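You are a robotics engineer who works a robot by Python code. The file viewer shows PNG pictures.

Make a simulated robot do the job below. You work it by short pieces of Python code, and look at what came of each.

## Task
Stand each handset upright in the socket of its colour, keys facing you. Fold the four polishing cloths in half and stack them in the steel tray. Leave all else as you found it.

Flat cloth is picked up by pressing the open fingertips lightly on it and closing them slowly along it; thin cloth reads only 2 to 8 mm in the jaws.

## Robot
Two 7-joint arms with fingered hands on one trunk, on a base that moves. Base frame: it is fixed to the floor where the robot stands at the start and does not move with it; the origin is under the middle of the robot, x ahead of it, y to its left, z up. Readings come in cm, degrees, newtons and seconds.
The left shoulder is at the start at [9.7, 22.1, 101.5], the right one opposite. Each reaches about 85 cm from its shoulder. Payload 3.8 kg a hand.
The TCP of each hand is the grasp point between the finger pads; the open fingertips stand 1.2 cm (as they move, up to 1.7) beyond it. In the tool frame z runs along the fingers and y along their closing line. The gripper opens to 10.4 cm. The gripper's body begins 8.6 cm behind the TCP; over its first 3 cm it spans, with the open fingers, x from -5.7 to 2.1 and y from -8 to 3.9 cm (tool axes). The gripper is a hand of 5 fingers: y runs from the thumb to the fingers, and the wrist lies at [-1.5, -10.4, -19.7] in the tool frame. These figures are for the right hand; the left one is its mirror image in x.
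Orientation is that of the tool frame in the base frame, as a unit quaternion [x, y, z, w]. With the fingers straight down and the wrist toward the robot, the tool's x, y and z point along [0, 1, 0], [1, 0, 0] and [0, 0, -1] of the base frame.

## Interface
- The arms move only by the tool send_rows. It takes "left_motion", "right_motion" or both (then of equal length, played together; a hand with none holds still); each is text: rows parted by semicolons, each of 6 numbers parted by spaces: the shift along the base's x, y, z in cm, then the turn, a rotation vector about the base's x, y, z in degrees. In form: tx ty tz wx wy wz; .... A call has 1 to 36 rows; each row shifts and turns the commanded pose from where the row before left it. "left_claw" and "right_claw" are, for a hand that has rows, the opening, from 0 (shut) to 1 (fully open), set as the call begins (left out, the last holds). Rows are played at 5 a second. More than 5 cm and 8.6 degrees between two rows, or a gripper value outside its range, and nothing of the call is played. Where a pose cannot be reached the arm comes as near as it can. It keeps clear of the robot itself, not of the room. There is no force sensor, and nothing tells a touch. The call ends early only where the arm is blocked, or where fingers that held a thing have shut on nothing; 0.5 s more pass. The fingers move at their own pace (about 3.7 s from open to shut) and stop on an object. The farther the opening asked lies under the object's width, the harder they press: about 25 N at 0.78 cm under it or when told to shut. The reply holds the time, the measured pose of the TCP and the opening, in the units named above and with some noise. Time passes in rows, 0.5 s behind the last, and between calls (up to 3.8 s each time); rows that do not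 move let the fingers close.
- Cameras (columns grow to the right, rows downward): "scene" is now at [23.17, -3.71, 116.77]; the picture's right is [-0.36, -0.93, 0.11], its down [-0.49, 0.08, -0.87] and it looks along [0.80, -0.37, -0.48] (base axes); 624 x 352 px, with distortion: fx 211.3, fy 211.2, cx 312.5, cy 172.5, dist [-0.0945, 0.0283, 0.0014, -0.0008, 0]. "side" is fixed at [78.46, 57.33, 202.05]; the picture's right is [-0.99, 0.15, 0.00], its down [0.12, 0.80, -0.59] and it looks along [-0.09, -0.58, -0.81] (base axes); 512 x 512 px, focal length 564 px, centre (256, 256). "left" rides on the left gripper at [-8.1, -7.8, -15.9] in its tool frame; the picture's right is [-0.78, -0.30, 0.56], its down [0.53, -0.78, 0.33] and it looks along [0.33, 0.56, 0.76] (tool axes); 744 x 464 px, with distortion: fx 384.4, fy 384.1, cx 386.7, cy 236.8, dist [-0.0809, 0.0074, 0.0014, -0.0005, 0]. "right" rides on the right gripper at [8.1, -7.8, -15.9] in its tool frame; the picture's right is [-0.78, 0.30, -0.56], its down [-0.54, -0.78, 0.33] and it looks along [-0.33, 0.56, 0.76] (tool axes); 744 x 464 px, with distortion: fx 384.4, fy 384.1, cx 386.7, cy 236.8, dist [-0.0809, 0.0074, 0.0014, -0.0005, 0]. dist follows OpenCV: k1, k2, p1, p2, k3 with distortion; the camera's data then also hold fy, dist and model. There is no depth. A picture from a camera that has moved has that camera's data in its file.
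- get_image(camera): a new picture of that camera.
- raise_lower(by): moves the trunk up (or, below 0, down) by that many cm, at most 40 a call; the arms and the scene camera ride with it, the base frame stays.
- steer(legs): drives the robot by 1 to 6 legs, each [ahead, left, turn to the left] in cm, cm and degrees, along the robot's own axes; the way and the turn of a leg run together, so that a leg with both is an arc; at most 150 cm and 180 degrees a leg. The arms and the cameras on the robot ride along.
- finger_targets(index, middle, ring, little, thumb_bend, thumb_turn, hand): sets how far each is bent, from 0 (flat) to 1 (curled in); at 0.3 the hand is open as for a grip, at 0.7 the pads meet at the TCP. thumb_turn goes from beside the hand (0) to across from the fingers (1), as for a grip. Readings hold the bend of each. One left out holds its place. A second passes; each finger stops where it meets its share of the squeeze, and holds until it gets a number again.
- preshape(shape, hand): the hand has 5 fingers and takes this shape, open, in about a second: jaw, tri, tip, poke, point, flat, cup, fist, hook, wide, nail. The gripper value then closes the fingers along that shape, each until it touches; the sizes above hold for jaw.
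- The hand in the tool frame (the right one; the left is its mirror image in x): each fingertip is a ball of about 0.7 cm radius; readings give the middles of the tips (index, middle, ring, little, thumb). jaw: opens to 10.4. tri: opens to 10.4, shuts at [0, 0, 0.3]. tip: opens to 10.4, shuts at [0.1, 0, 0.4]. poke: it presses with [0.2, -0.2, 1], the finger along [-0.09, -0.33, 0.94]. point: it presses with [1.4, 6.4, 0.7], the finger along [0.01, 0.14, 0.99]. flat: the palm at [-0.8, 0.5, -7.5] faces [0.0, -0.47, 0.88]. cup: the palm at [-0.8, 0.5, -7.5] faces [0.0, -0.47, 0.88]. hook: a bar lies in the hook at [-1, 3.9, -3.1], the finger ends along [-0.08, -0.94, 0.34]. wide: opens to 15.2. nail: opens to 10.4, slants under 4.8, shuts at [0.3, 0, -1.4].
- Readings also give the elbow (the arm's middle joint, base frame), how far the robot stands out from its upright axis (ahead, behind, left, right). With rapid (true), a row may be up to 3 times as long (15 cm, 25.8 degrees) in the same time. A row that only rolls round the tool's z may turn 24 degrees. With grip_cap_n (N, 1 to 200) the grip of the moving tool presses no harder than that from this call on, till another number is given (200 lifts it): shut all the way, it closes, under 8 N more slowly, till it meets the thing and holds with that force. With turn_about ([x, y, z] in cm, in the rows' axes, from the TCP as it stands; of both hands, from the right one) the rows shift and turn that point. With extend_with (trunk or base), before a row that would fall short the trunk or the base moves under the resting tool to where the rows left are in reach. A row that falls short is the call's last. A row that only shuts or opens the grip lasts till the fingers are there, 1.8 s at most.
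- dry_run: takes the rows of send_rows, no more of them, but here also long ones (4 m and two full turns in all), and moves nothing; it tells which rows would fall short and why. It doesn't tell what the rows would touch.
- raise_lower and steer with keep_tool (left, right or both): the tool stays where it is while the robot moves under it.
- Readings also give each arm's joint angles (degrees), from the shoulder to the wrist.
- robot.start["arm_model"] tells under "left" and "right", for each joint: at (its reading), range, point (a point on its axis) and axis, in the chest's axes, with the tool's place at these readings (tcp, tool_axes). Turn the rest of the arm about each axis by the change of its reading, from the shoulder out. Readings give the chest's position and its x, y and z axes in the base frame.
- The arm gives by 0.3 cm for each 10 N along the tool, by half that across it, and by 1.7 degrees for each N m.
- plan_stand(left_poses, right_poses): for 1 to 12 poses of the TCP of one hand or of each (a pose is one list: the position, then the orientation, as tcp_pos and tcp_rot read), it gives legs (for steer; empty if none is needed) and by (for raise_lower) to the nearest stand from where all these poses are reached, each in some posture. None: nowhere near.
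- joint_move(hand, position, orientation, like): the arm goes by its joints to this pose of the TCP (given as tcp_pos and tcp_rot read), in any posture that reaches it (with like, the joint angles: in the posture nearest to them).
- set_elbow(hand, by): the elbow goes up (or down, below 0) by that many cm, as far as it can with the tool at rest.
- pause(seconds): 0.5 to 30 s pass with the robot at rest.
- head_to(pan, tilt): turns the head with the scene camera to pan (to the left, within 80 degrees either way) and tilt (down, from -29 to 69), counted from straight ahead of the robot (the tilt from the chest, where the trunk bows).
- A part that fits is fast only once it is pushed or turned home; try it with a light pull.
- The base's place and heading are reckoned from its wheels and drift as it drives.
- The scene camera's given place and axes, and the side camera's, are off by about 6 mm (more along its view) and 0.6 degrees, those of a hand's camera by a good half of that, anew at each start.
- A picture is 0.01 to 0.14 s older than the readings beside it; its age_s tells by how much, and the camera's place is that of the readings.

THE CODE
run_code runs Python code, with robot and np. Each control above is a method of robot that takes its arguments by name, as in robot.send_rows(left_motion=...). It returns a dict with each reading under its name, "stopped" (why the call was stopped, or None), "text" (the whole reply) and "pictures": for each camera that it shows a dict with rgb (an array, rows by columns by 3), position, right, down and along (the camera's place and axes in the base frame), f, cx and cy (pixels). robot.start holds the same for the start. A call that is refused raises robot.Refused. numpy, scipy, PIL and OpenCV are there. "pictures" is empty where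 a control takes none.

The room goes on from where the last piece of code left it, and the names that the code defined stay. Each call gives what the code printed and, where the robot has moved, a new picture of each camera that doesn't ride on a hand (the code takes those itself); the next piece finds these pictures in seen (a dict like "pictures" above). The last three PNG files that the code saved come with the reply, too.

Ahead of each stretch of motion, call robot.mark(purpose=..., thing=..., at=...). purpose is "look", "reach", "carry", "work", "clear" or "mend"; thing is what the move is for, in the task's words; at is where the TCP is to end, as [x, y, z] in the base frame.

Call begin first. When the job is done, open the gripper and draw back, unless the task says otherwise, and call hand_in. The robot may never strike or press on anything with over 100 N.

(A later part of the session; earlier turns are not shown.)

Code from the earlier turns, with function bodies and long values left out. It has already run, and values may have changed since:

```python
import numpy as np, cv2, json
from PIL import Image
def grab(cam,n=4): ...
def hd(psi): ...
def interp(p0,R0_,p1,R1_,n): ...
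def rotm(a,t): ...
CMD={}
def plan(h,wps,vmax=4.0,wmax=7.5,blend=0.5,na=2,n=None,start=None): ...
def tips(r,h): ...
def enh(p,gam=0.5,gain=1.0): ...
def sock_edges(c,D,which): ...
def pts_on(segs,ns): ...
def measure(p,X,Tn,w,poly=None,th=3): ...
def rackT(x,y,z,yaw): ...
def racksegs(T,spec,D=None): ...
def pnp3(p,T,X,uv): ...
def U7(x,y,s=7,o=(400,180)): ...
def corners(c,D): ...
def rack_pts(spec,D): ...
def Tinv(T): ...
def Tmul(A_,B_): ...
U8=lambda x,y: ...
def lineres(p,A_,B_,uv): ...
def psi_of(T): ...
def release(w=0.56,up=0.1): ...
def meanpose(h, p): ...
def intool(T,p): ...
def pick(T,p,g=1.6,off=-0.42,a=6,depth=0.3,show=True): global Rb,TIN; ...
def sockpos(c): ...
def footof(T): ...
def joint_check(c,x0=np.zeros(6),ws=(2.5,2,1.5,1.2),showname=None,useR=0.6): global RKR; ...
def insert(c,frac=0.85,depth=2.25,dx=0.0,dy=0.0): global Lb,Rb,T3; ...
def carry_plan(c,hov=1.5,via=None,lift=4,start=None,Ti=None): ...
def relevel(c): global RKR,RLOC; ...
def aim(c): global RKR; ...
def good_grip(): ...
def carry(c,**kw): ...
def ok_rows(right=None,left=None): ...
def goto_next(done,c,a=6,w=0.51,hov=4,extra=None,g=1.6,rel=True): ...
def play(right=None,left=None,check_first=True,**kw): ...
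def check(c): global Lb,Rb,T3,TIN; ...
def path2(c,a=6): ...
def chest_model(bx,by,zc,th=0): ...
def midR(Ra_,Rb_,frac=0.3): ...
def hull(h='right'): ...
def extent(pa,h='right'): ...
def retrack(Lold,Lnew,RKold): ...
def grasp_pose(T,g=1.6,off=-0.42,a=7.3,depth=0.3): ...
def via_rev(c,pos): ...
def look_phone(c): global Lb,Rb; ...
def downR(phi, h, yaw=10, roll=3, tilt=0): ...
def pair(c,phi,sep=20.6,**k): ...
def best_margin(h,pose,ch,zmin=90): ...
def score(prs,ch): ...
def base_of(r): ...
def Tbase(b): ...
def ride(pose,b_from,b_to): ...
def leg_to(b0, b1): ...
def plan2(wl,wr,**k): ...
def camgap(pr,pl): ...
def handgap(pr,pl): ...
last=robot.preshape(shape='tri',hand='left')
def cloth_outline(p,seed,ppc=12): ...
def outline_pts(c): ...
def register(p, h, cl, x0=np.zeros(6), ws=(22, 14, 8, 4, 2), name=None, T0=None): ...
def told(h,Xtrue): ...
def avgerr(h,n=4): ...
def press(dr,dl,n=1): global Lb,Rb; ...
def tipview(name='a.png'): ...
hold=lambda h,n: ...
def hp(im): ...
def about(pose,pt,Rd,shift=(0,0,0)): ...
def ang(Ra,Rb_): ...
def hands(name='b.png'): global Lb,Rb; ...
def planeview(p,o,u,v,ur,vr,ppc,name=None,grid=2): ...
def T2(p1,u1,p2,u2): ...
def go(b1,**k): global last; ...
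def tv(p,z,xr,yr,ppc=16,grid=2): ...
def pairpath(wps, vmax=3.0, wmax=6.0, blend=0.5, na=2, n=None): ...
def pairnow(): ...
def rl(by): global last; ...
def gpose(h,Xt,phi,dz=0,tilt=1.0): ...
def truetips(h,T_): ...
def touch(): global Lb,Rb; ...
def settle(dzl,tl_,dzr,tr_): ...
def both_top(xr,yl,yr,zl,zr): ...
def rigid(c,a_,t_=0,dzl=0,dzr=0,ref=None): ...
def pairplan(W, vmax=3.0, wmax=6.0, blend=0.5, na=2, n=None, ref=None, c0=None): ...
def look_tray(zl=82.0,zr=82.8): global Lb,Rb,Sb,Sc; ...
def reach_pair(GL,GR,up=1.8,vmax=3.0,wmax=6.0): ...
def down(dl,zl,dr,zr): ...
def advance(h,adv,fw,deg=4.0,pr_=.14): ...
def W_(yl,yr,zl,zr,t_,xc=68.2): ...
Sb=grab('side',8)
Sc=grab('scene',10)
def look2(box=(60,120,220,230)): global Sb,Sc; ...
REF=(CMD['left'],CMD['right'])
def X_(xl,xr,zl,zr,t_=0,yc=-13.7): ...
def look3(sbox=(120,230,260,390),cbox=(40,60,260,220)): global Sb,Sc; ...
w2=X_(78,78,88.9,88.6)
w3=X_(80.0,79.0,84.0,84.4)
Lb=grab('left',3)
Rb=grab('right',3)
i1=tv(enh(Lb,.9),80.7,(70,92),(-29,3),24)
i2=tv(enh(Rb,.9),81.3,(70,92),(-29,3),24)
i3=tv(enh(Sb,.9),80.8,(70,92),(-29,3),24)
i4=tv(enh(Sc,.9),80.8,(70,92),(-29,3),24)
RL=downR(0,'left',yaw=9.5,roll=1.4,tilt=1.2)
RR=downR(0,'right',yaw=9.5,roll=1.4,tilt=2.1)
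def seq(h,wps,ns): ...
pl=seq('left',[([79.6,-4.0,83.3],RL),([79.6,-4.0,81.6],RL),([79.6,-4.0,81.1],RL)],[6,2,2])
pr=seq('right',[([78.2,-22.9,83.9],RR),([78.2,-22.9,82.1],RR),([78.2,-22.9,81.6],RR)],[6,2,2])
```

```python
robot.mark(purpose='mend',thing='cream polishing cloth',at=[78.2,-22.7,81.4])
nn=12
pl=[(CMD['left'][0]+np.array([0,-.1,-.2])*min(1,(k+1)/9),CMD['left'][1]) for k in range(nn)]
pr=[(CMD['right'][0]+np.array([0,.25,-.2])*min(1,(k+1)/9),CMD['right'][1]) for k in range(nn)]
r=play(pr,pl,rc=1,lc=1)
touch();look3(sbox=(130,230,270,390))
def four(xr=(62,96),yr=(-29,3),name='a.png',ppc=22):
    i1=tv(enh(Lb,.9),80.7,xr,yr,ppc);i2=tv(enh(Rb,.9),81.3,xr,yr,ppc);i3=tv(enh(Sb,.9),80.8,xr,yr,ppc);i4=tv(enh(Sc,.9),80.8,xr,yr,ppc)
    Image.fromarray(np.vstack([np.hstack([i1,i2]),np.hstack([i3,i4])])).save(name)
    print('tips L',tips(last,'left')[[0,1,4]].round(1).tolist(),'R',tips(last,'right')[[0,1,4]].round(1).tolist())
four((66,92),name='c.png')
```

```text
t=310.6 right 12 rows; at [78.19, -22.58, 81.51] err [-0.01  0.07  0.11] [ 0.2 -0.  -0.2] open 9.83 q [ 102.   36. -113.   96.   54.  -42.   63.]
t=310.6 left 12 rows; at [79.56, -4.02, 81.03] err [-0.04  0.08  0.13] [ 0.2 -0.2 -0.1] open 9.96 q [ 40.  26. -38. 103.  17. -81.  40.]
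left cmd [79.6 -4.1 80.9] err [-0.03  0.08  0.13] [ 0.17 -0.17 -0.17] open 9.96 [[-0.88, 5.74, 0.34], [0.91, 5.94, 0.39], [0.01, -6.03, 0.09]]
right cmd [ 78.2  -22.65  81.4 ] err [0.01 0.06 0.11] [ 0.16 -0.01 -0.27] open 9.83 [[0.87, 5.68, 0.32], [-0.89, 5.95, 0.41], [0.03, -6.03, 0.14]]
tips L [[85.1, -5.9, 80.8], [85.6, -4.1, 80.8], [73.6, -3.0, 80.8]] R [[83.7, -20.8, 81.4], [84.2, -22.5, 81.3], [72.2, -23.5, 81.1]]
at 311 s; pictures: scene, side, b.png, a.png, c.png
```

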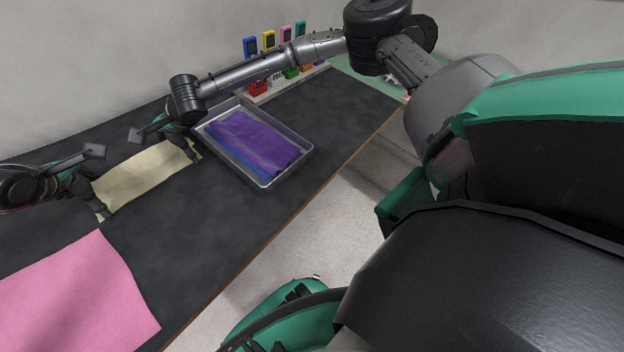

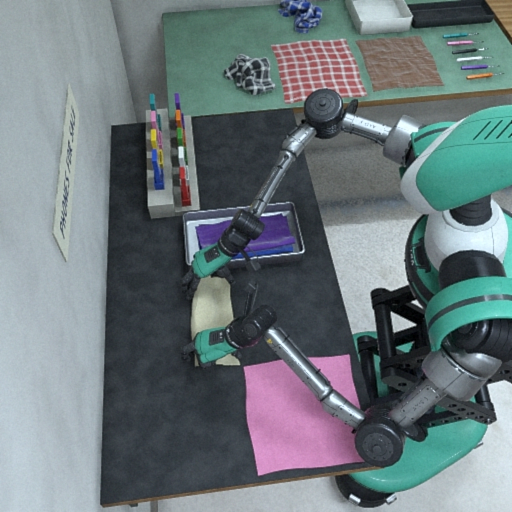

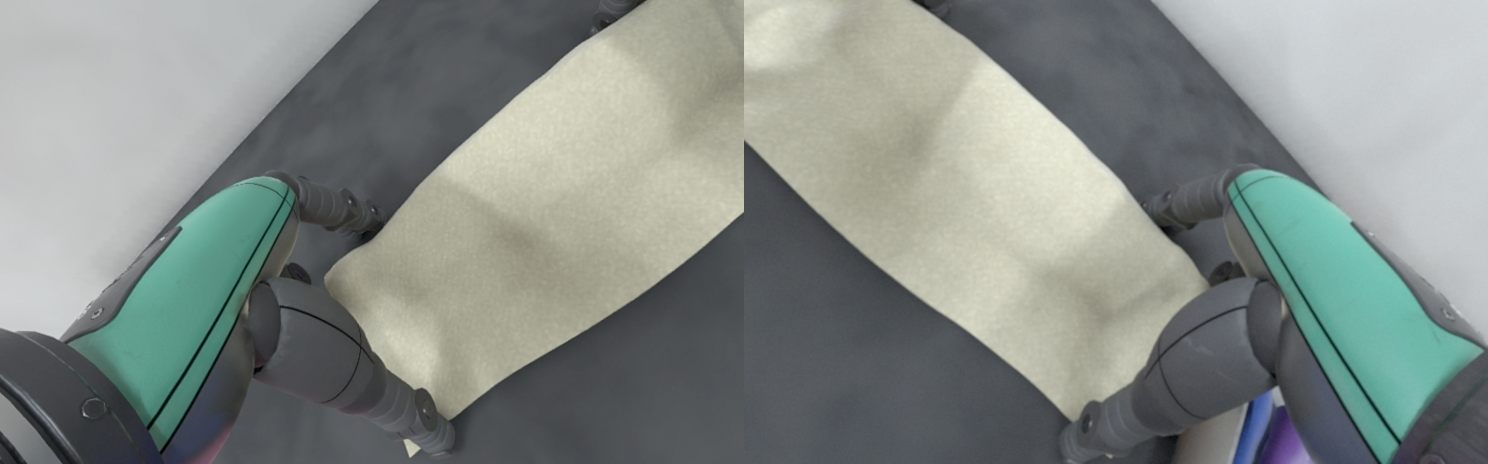

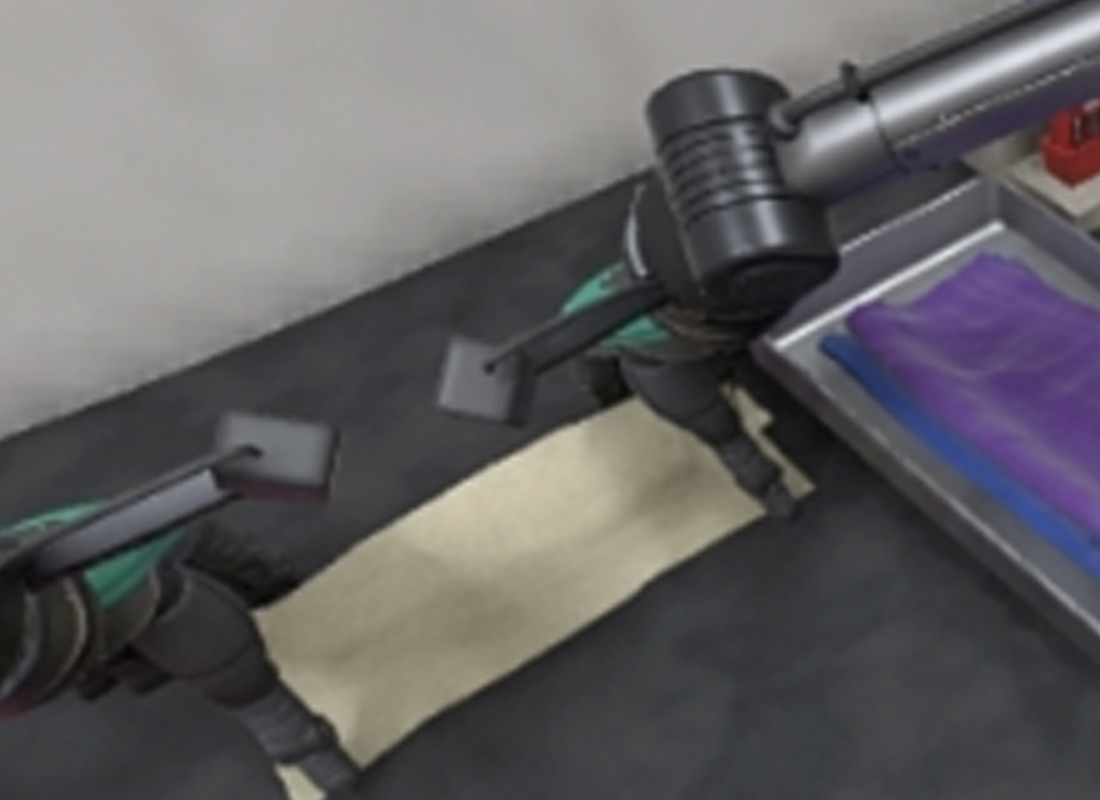

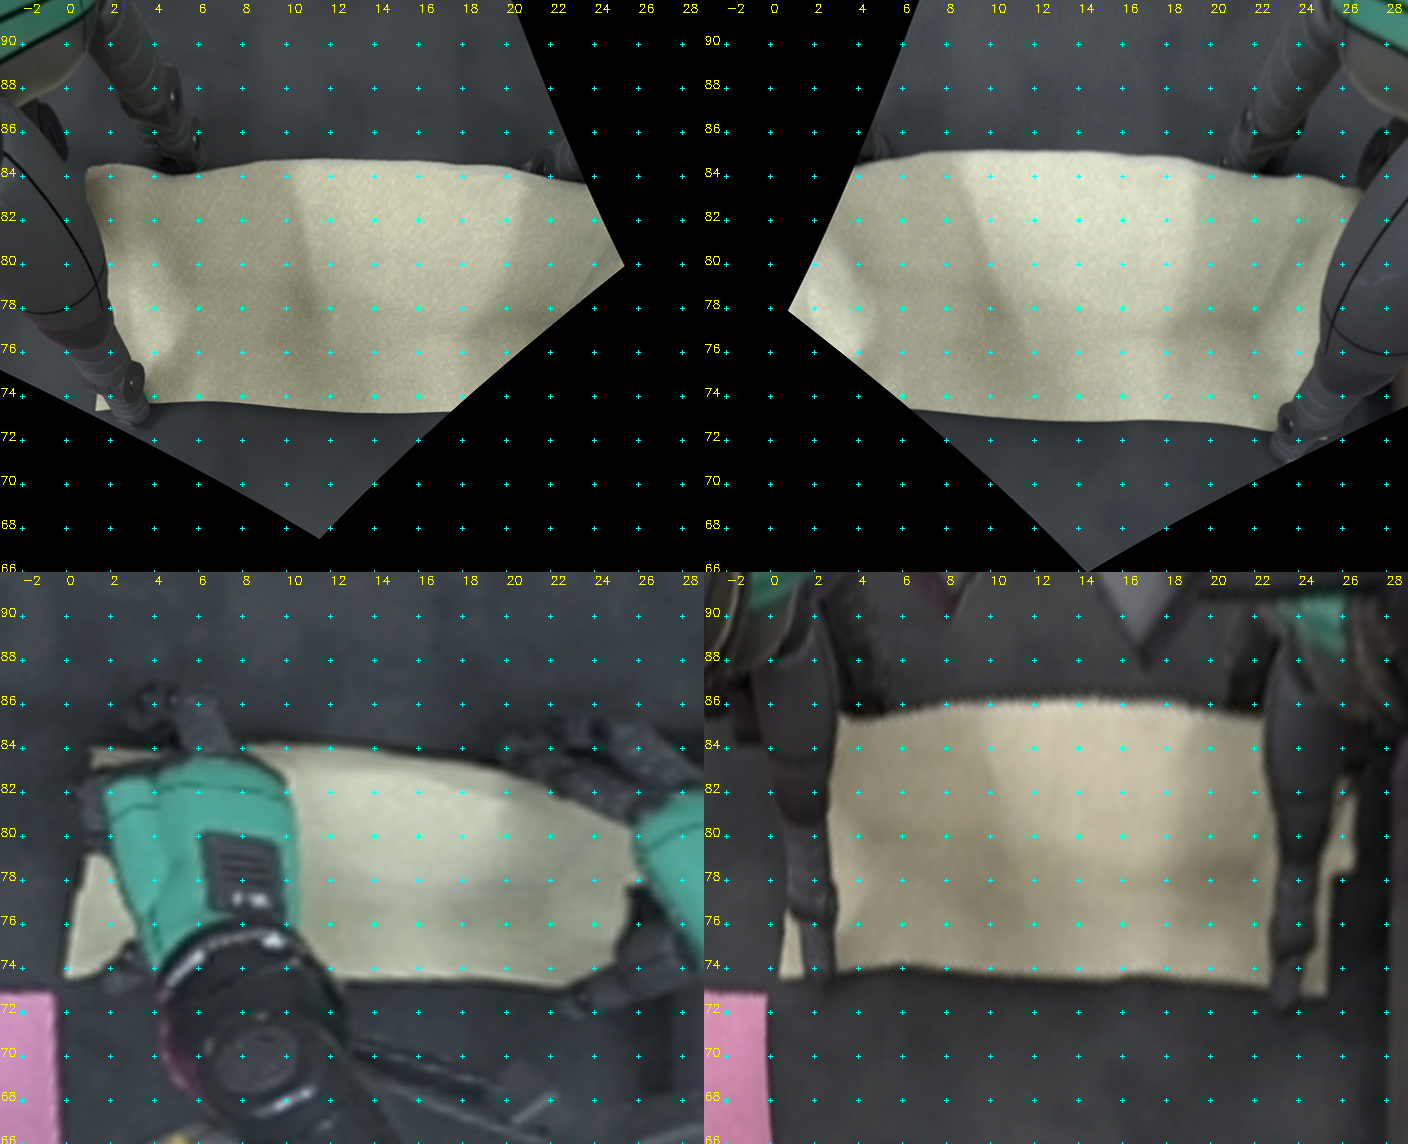

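```python
AX=np.array([0,-1.,0]);PP={}
for h,dx,dy in(('left',2.2,-.5),('right',2.6,.3)):
    p0_=CMD[h];tp=tips(last,h)[4];Rd=rotm(AX,np.radians(10))
    a1=about(p0_,tp,rotm(AX,np.radians(4)),[dx*.3,dy*.3,.9]);a2=about(p0_,tp,Rd,[dx,dy,.8]);a3=about(p0_,tp,Rd,[dx,dy,-.08])
    a4=about(p0_,tp,Rd,[dx-7.5,dy-.35,-.08])
    PP[h]=seq(h,[a1,a2,a3],[1,2,2])+plan(h,[a4],vmax=1.0,na=1,start=a3)
    PP[h+'2']=plan(h,[about(p0_,tp,Rd,[dx-16,dy-.7,-.08])],vmax=1.0,na=1,start=a4)
print(len(PP['left']),len(PP['right']),ok_rows(PP['right']+PP['right2'],PP['left']+PP['left2']))
robot.mark(purpose='mend',thing='cream polishing cloth',at=[float(v) for v in PP['right'][-1][0]])
r=play(PP['right'],PP['left'])
touch();look3(sbox=(150,230,310,390));four((58,88),name='c.png')
```

```text
14 14 True
t=313.8 right 14 rows; at [73.27, -22.59, 82.61] err [0.1  0.11 0.26] [ 0.   0.  -0.2] open 9.79 q [  99.   46. -112.  115.   28.  -48.   80.]
t=313.8 left 14 rows; at [74.14, -4.86, 81.96] err [-0.05  0.09  0.1 ] [ 0.2  0.1 -0.2] open 9.89 q [ 31.  30. -41. 119.   3. -80.  48.]
left cmd [74.19 -4.95 81.86] err [-0.03  0.09  0.11] [ 0.19 -0.07 -0.24] open 9.89 [[-0.88, 5.74, 0.34], [0.91, 5.94, 0.39], [-0.04, -6.2, -0.01]]
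right cmd [ 73.17 -22.7   82.35] err [0.12 0.11 0.27] [ 0.01  0.03 -0.24] open 9.79 [[0.87, 5.68, 0.32], [-0.89, 5.95, 0.41], [0.04, -5.95, 0.22]]
tips L [[79.6, -6.7, 82.7], [80.1, -5.0, 82.7], [68.1, -3.8, 80.8]] R [[78.7, -20.8, 83.5], [79.2, -22.5, 83.4], [67.6, -23.5, 81.2]]
at 314 s; pictures: scene, side, b.png, a.png, c.png
```

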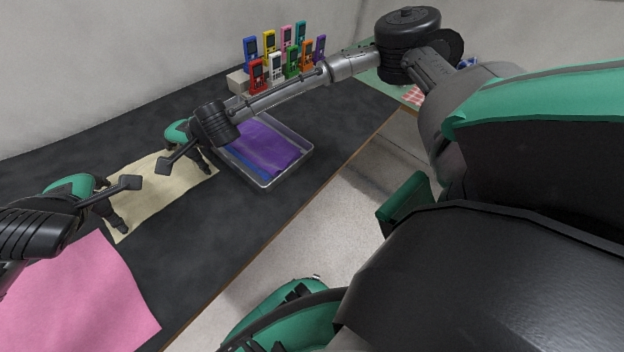

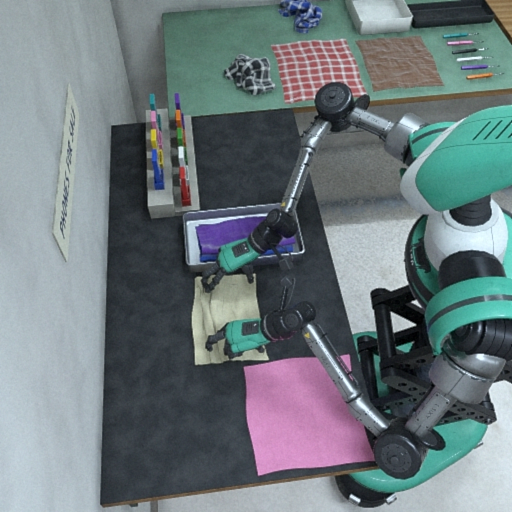

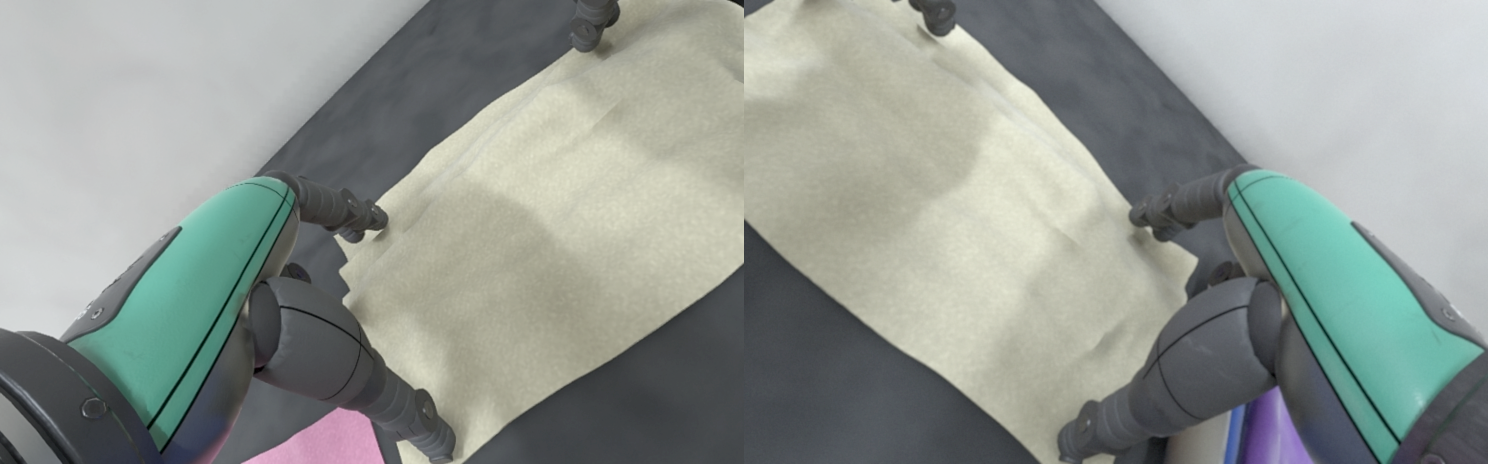

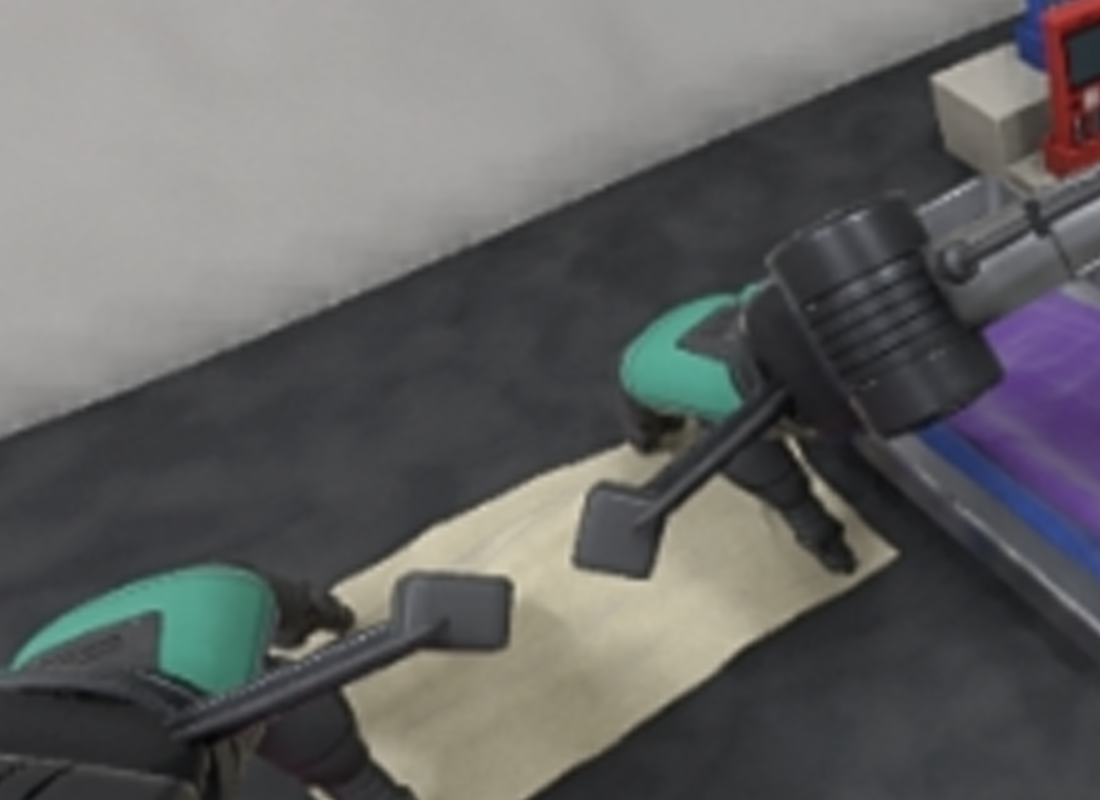

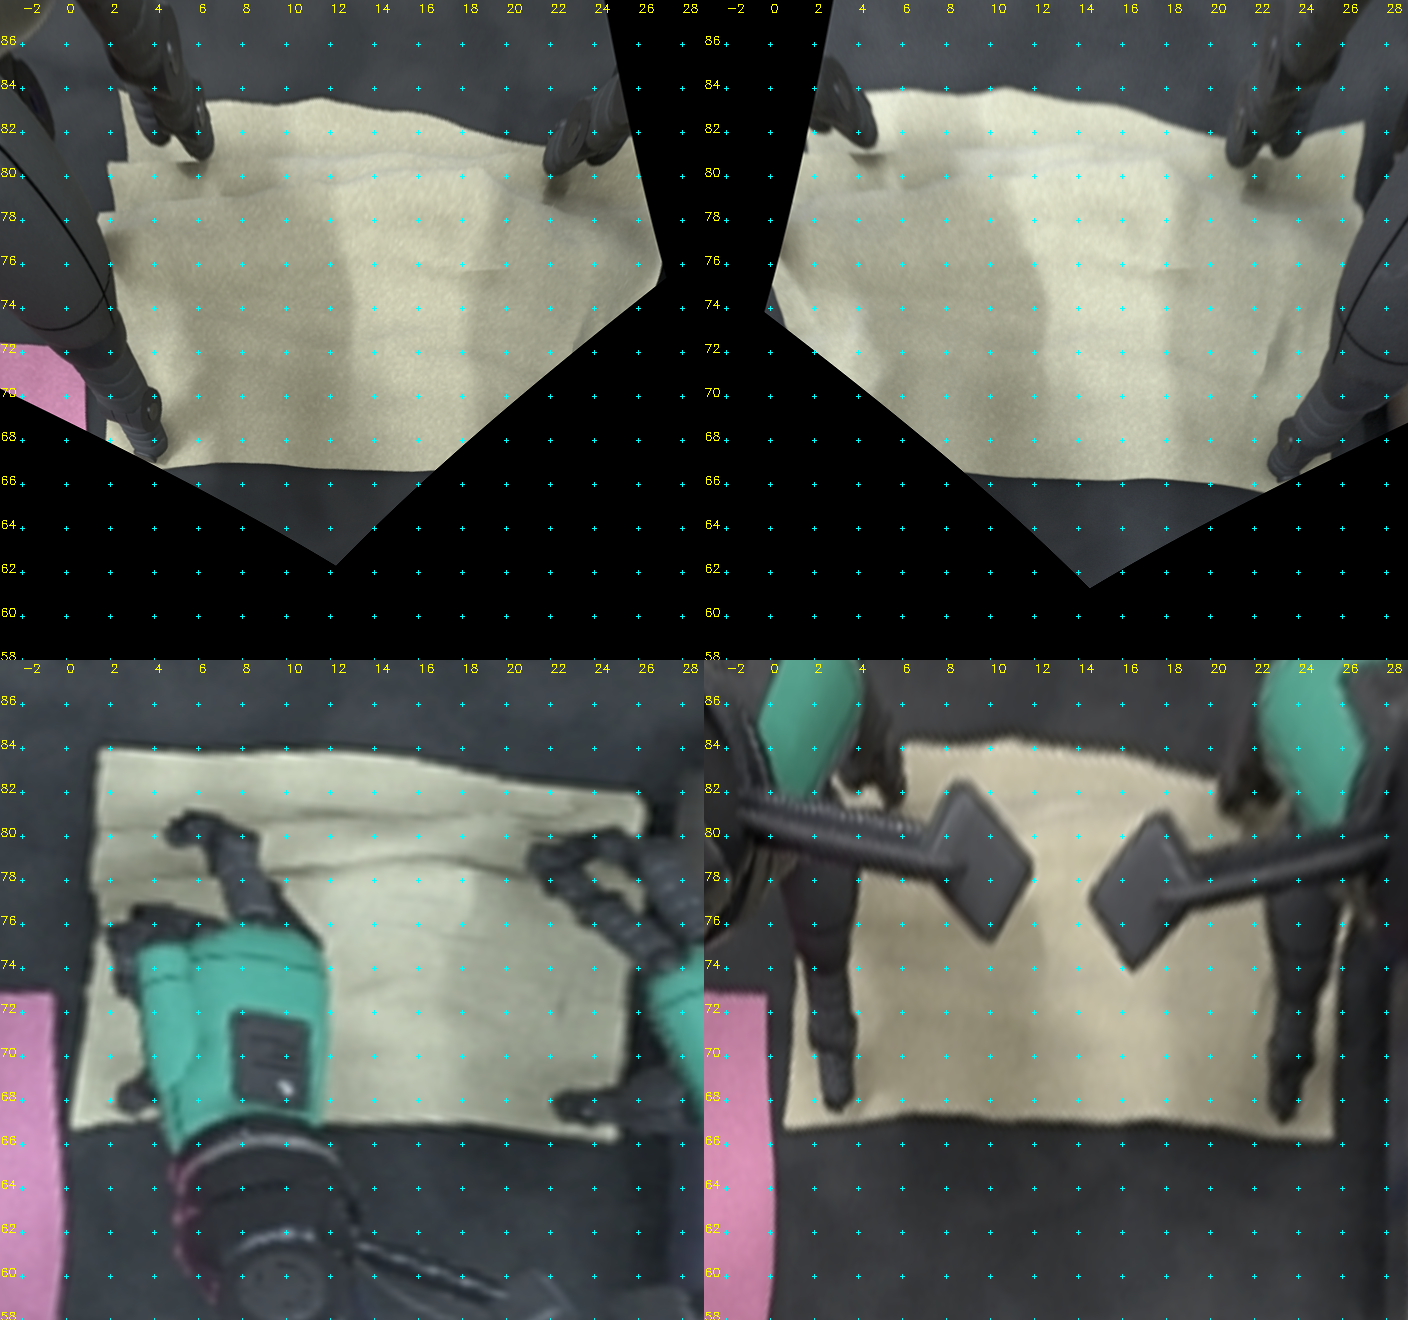

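```python
pr,pl=plan2([(CMD['left'][0]+[-8.8,-.5,-.06],None)],[(CMD['right'][0]+[-10.0,-.5,0.03],None)],vmax=1.0,na=1)
robot.mark(purpose='mend',thing='cream polishing cloth',at=[float(v) for v in pr[-1][0]])
r=play(pr,pl)
print(r['left_elbow'],r['right_elbow'])
touch();look3(sbox=(170,230,330,390));four((54,88),name='c.png')
```

```text
t=316.7 right 11 rows; at [63.14, -23.08, 82.42] err [-0.03  0.12  0.04] [-0.  -0.1 -0.2] open 9.89 q [  96.   59. -115.  135.   16.  -57.   85.]
t=316.7 left 11 rows; at [65.31, -5.36, 81.79] err [-0.08  0.09 -0.01] [ 0.3 -0.2 -0.3] open 10.1 q [ 22.  33. -47. 133.  -7. -88.  54.]
[40.71, 27.4, 88.41] [36.3, -54.9, 110.71]
left cmd [65.39 -5.45 81.8 ] err [-0.06  0.09  0.01] [ 0.26 -0.19 -0.28] open 10.1 [[-0.88, 5.74, 0.34], [0.91, 5.94, 0.39], [-0.04, -6.2, -0.01]]
right cmd [ 63.17 -23.2   82.38] err [0.01 0.12 0.04] [ 0.05 -0.09 -0.27] open 9.89 [[0.87, 5.68, 0.32], [-0.89, 5.95, 0.41], [0.03, -6.09, 0.01]]
tips L [[70.8, -7.2, 82.6], [71.3, -5.5, 82.6], [59.3, -4.3, 80.6]] R [[68.5, -21.3, 83.3], [69.1, -23.0, 83.3], [57.3, -24.0, 81.1]]
at 317 s; pictures: scene, side, b.png, a.png, c.png
```

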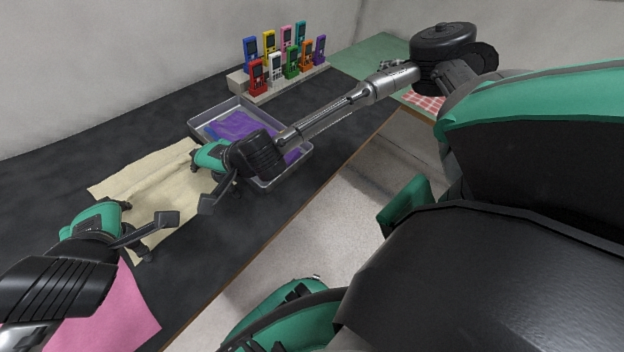

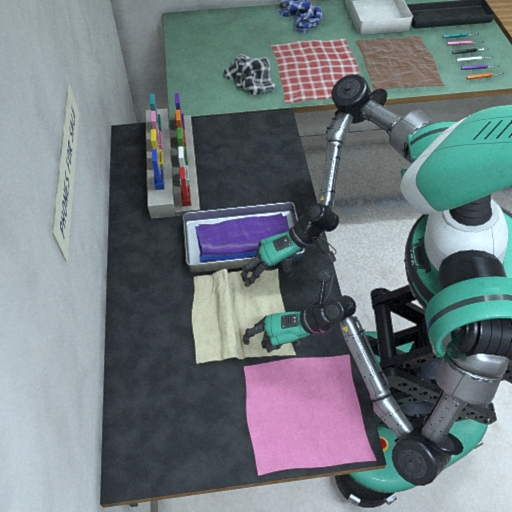

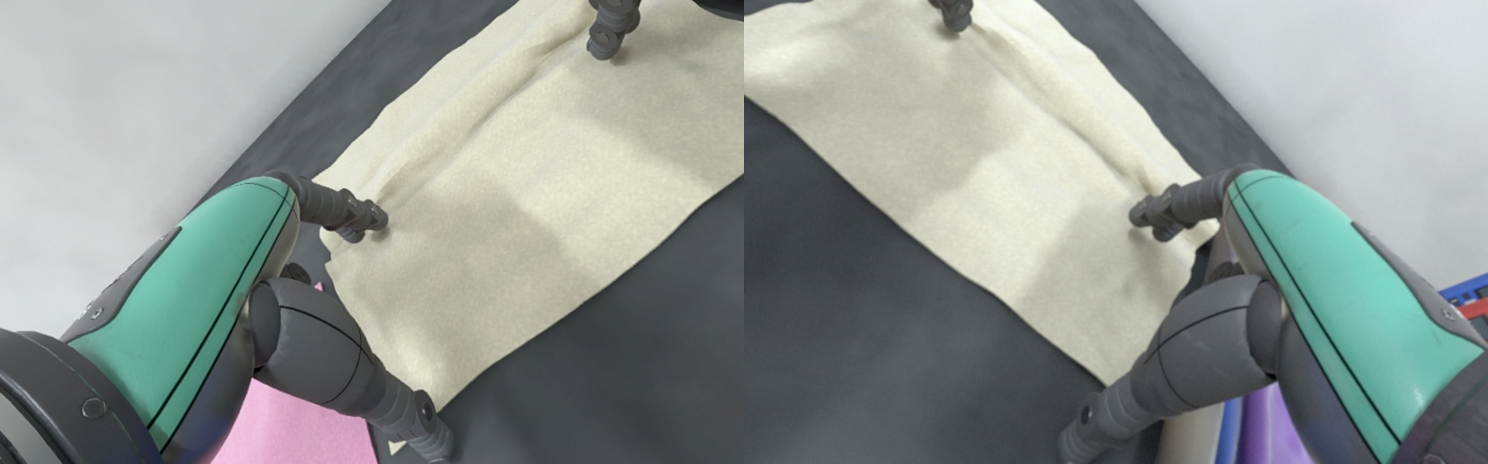

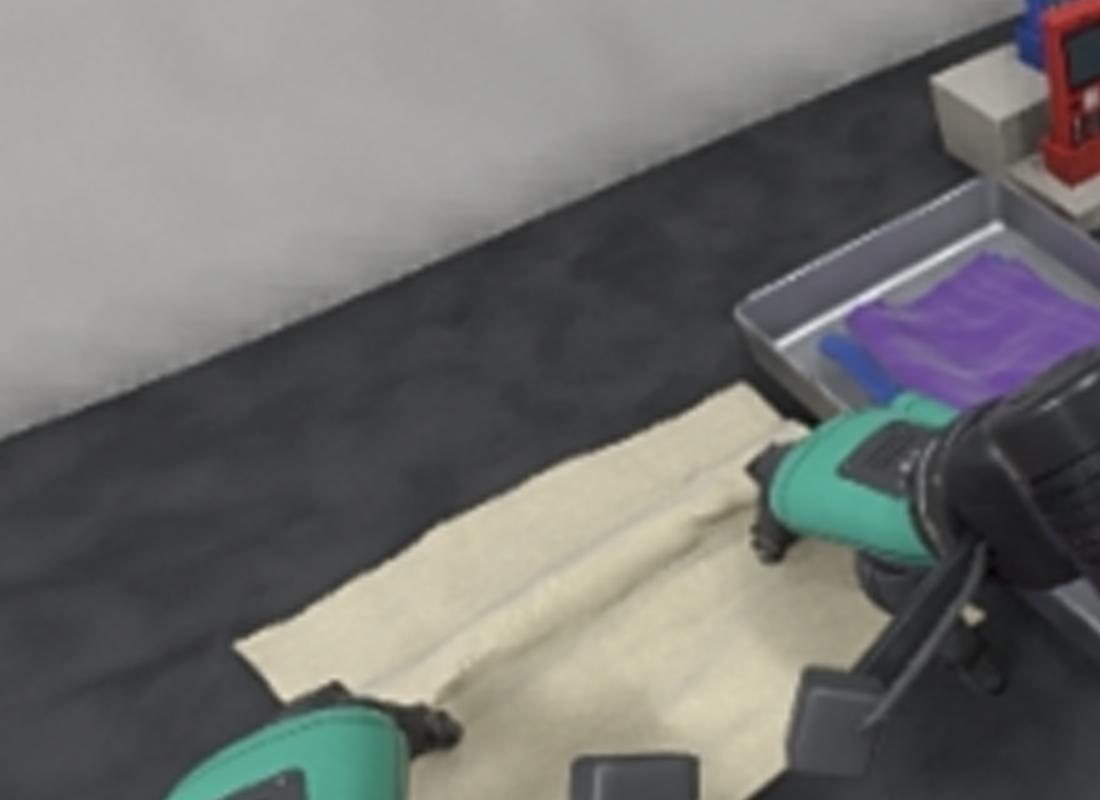

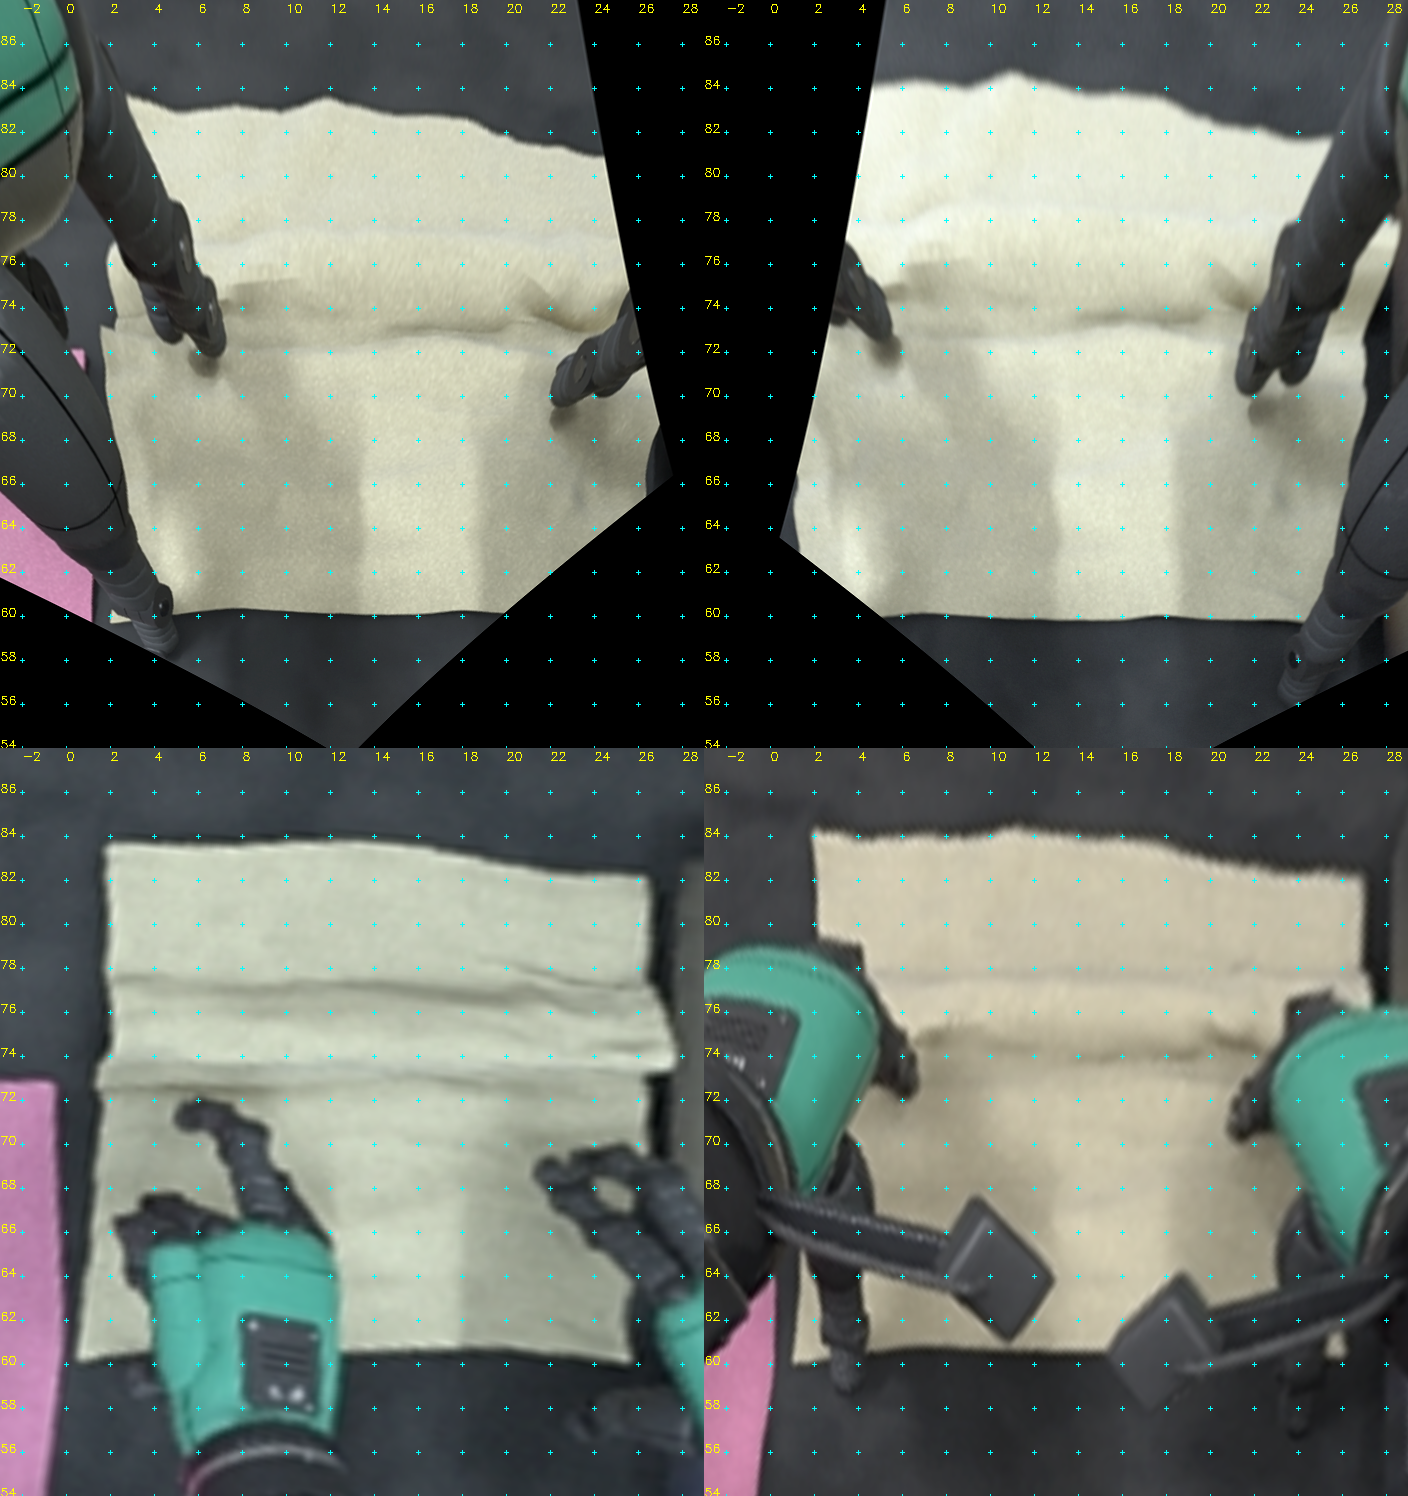

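```python
fw=hd(-2.5);LV={};PP={}
for h,p_,tl_,dr in(('left',[72.75,-4.9,80.98],1.2,2.0),('right',[72.55,-24.2,81.5],2.1,3.0)):
    lv=(np.array(p_),downR(-2.5,h,yaw=9.5,roll=1.4,tilt=tl_));tp=lv[0]+lv[1]@[0,-3,.33];Rd=rotm(AX,np.radians(13))
    a1=(CMD[h][0]+[1,0,1.5],CMD[h][1]);a2=about(lv,tp,Rd,[0,0,1.3]);a3=about(lv,tp,Rd);a4=about(lv,tp,Rd,-fw*dr)
    PP[h]=plan(h,[a1,a2],n=10,na=1)+list(interp(*a2,*a3,3))+plan(h,[a4],n=5,na=1,start=a3)
    LV[h]=(lv[0]-fw*dr,lv[1])
print(camgap(PP['right'],PP['left']))
robot.mark(purpose='mend',thing='cream polishing cloth',at=[float(v) for v in PP['right'][-1][0]])
r=play(PP['right'],PP['left'],rc=.44,lc=.44)
print(r['left_elbow'],r['right_elbow'])
touch();look3(sbox=(170,230,330,390));four((54,88),name='c.png')
```

```text
5.564039127001392
t=320.8 right 18 rows; at [69.52, -23.98, 82.44] err [0.14 0.09 0.28] [-0.1 -0.1  0.3] open 4.62 q [  95.   54. -112.  124.   16.  -53.   86.]
t=320.8 left 18 rows; at [70.7, -4.82, 81.84] err [ 0.11 -0.01  0.21] [ 0.2 -0.3  0. ] open 4.45 q [ 26.  34. -44. 127.  -3. -79.  51.]
[42.39, 27.7, 89.29] [38.6, -53.61, 110.49]
left cmd [70.59 -4.81 81.63] err [0.15 0.02 0.24] [ 0.12 -0.32 -0.01] open 4.45 [[-0.92, 2.94, 0.41], [0.88, 3.04, 0.4], [0.0, -2.89, 0.3]]
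right cmd [ 69.38 -24.07  82.16] err [0.19 0.05 0.3 ] [-0.08 -0.22  0.14] open 4.62 [[0.74, 3.06, 0.42], [-0.91, 3.02, 0.42], [-0.05, -2.84, 0.2]]
tips L [[73.4, -6.3, 82.1], [73.9, -4.6, 82.2], [68.0, -4.2, 80.8]] R [[72.5, -22.8, 82.8], [72.6, -24.5, 82.8], [66.9, -24.4, 81.5]]
at 321 s; pictures: scene, side, b.png, a.png, c.png
```

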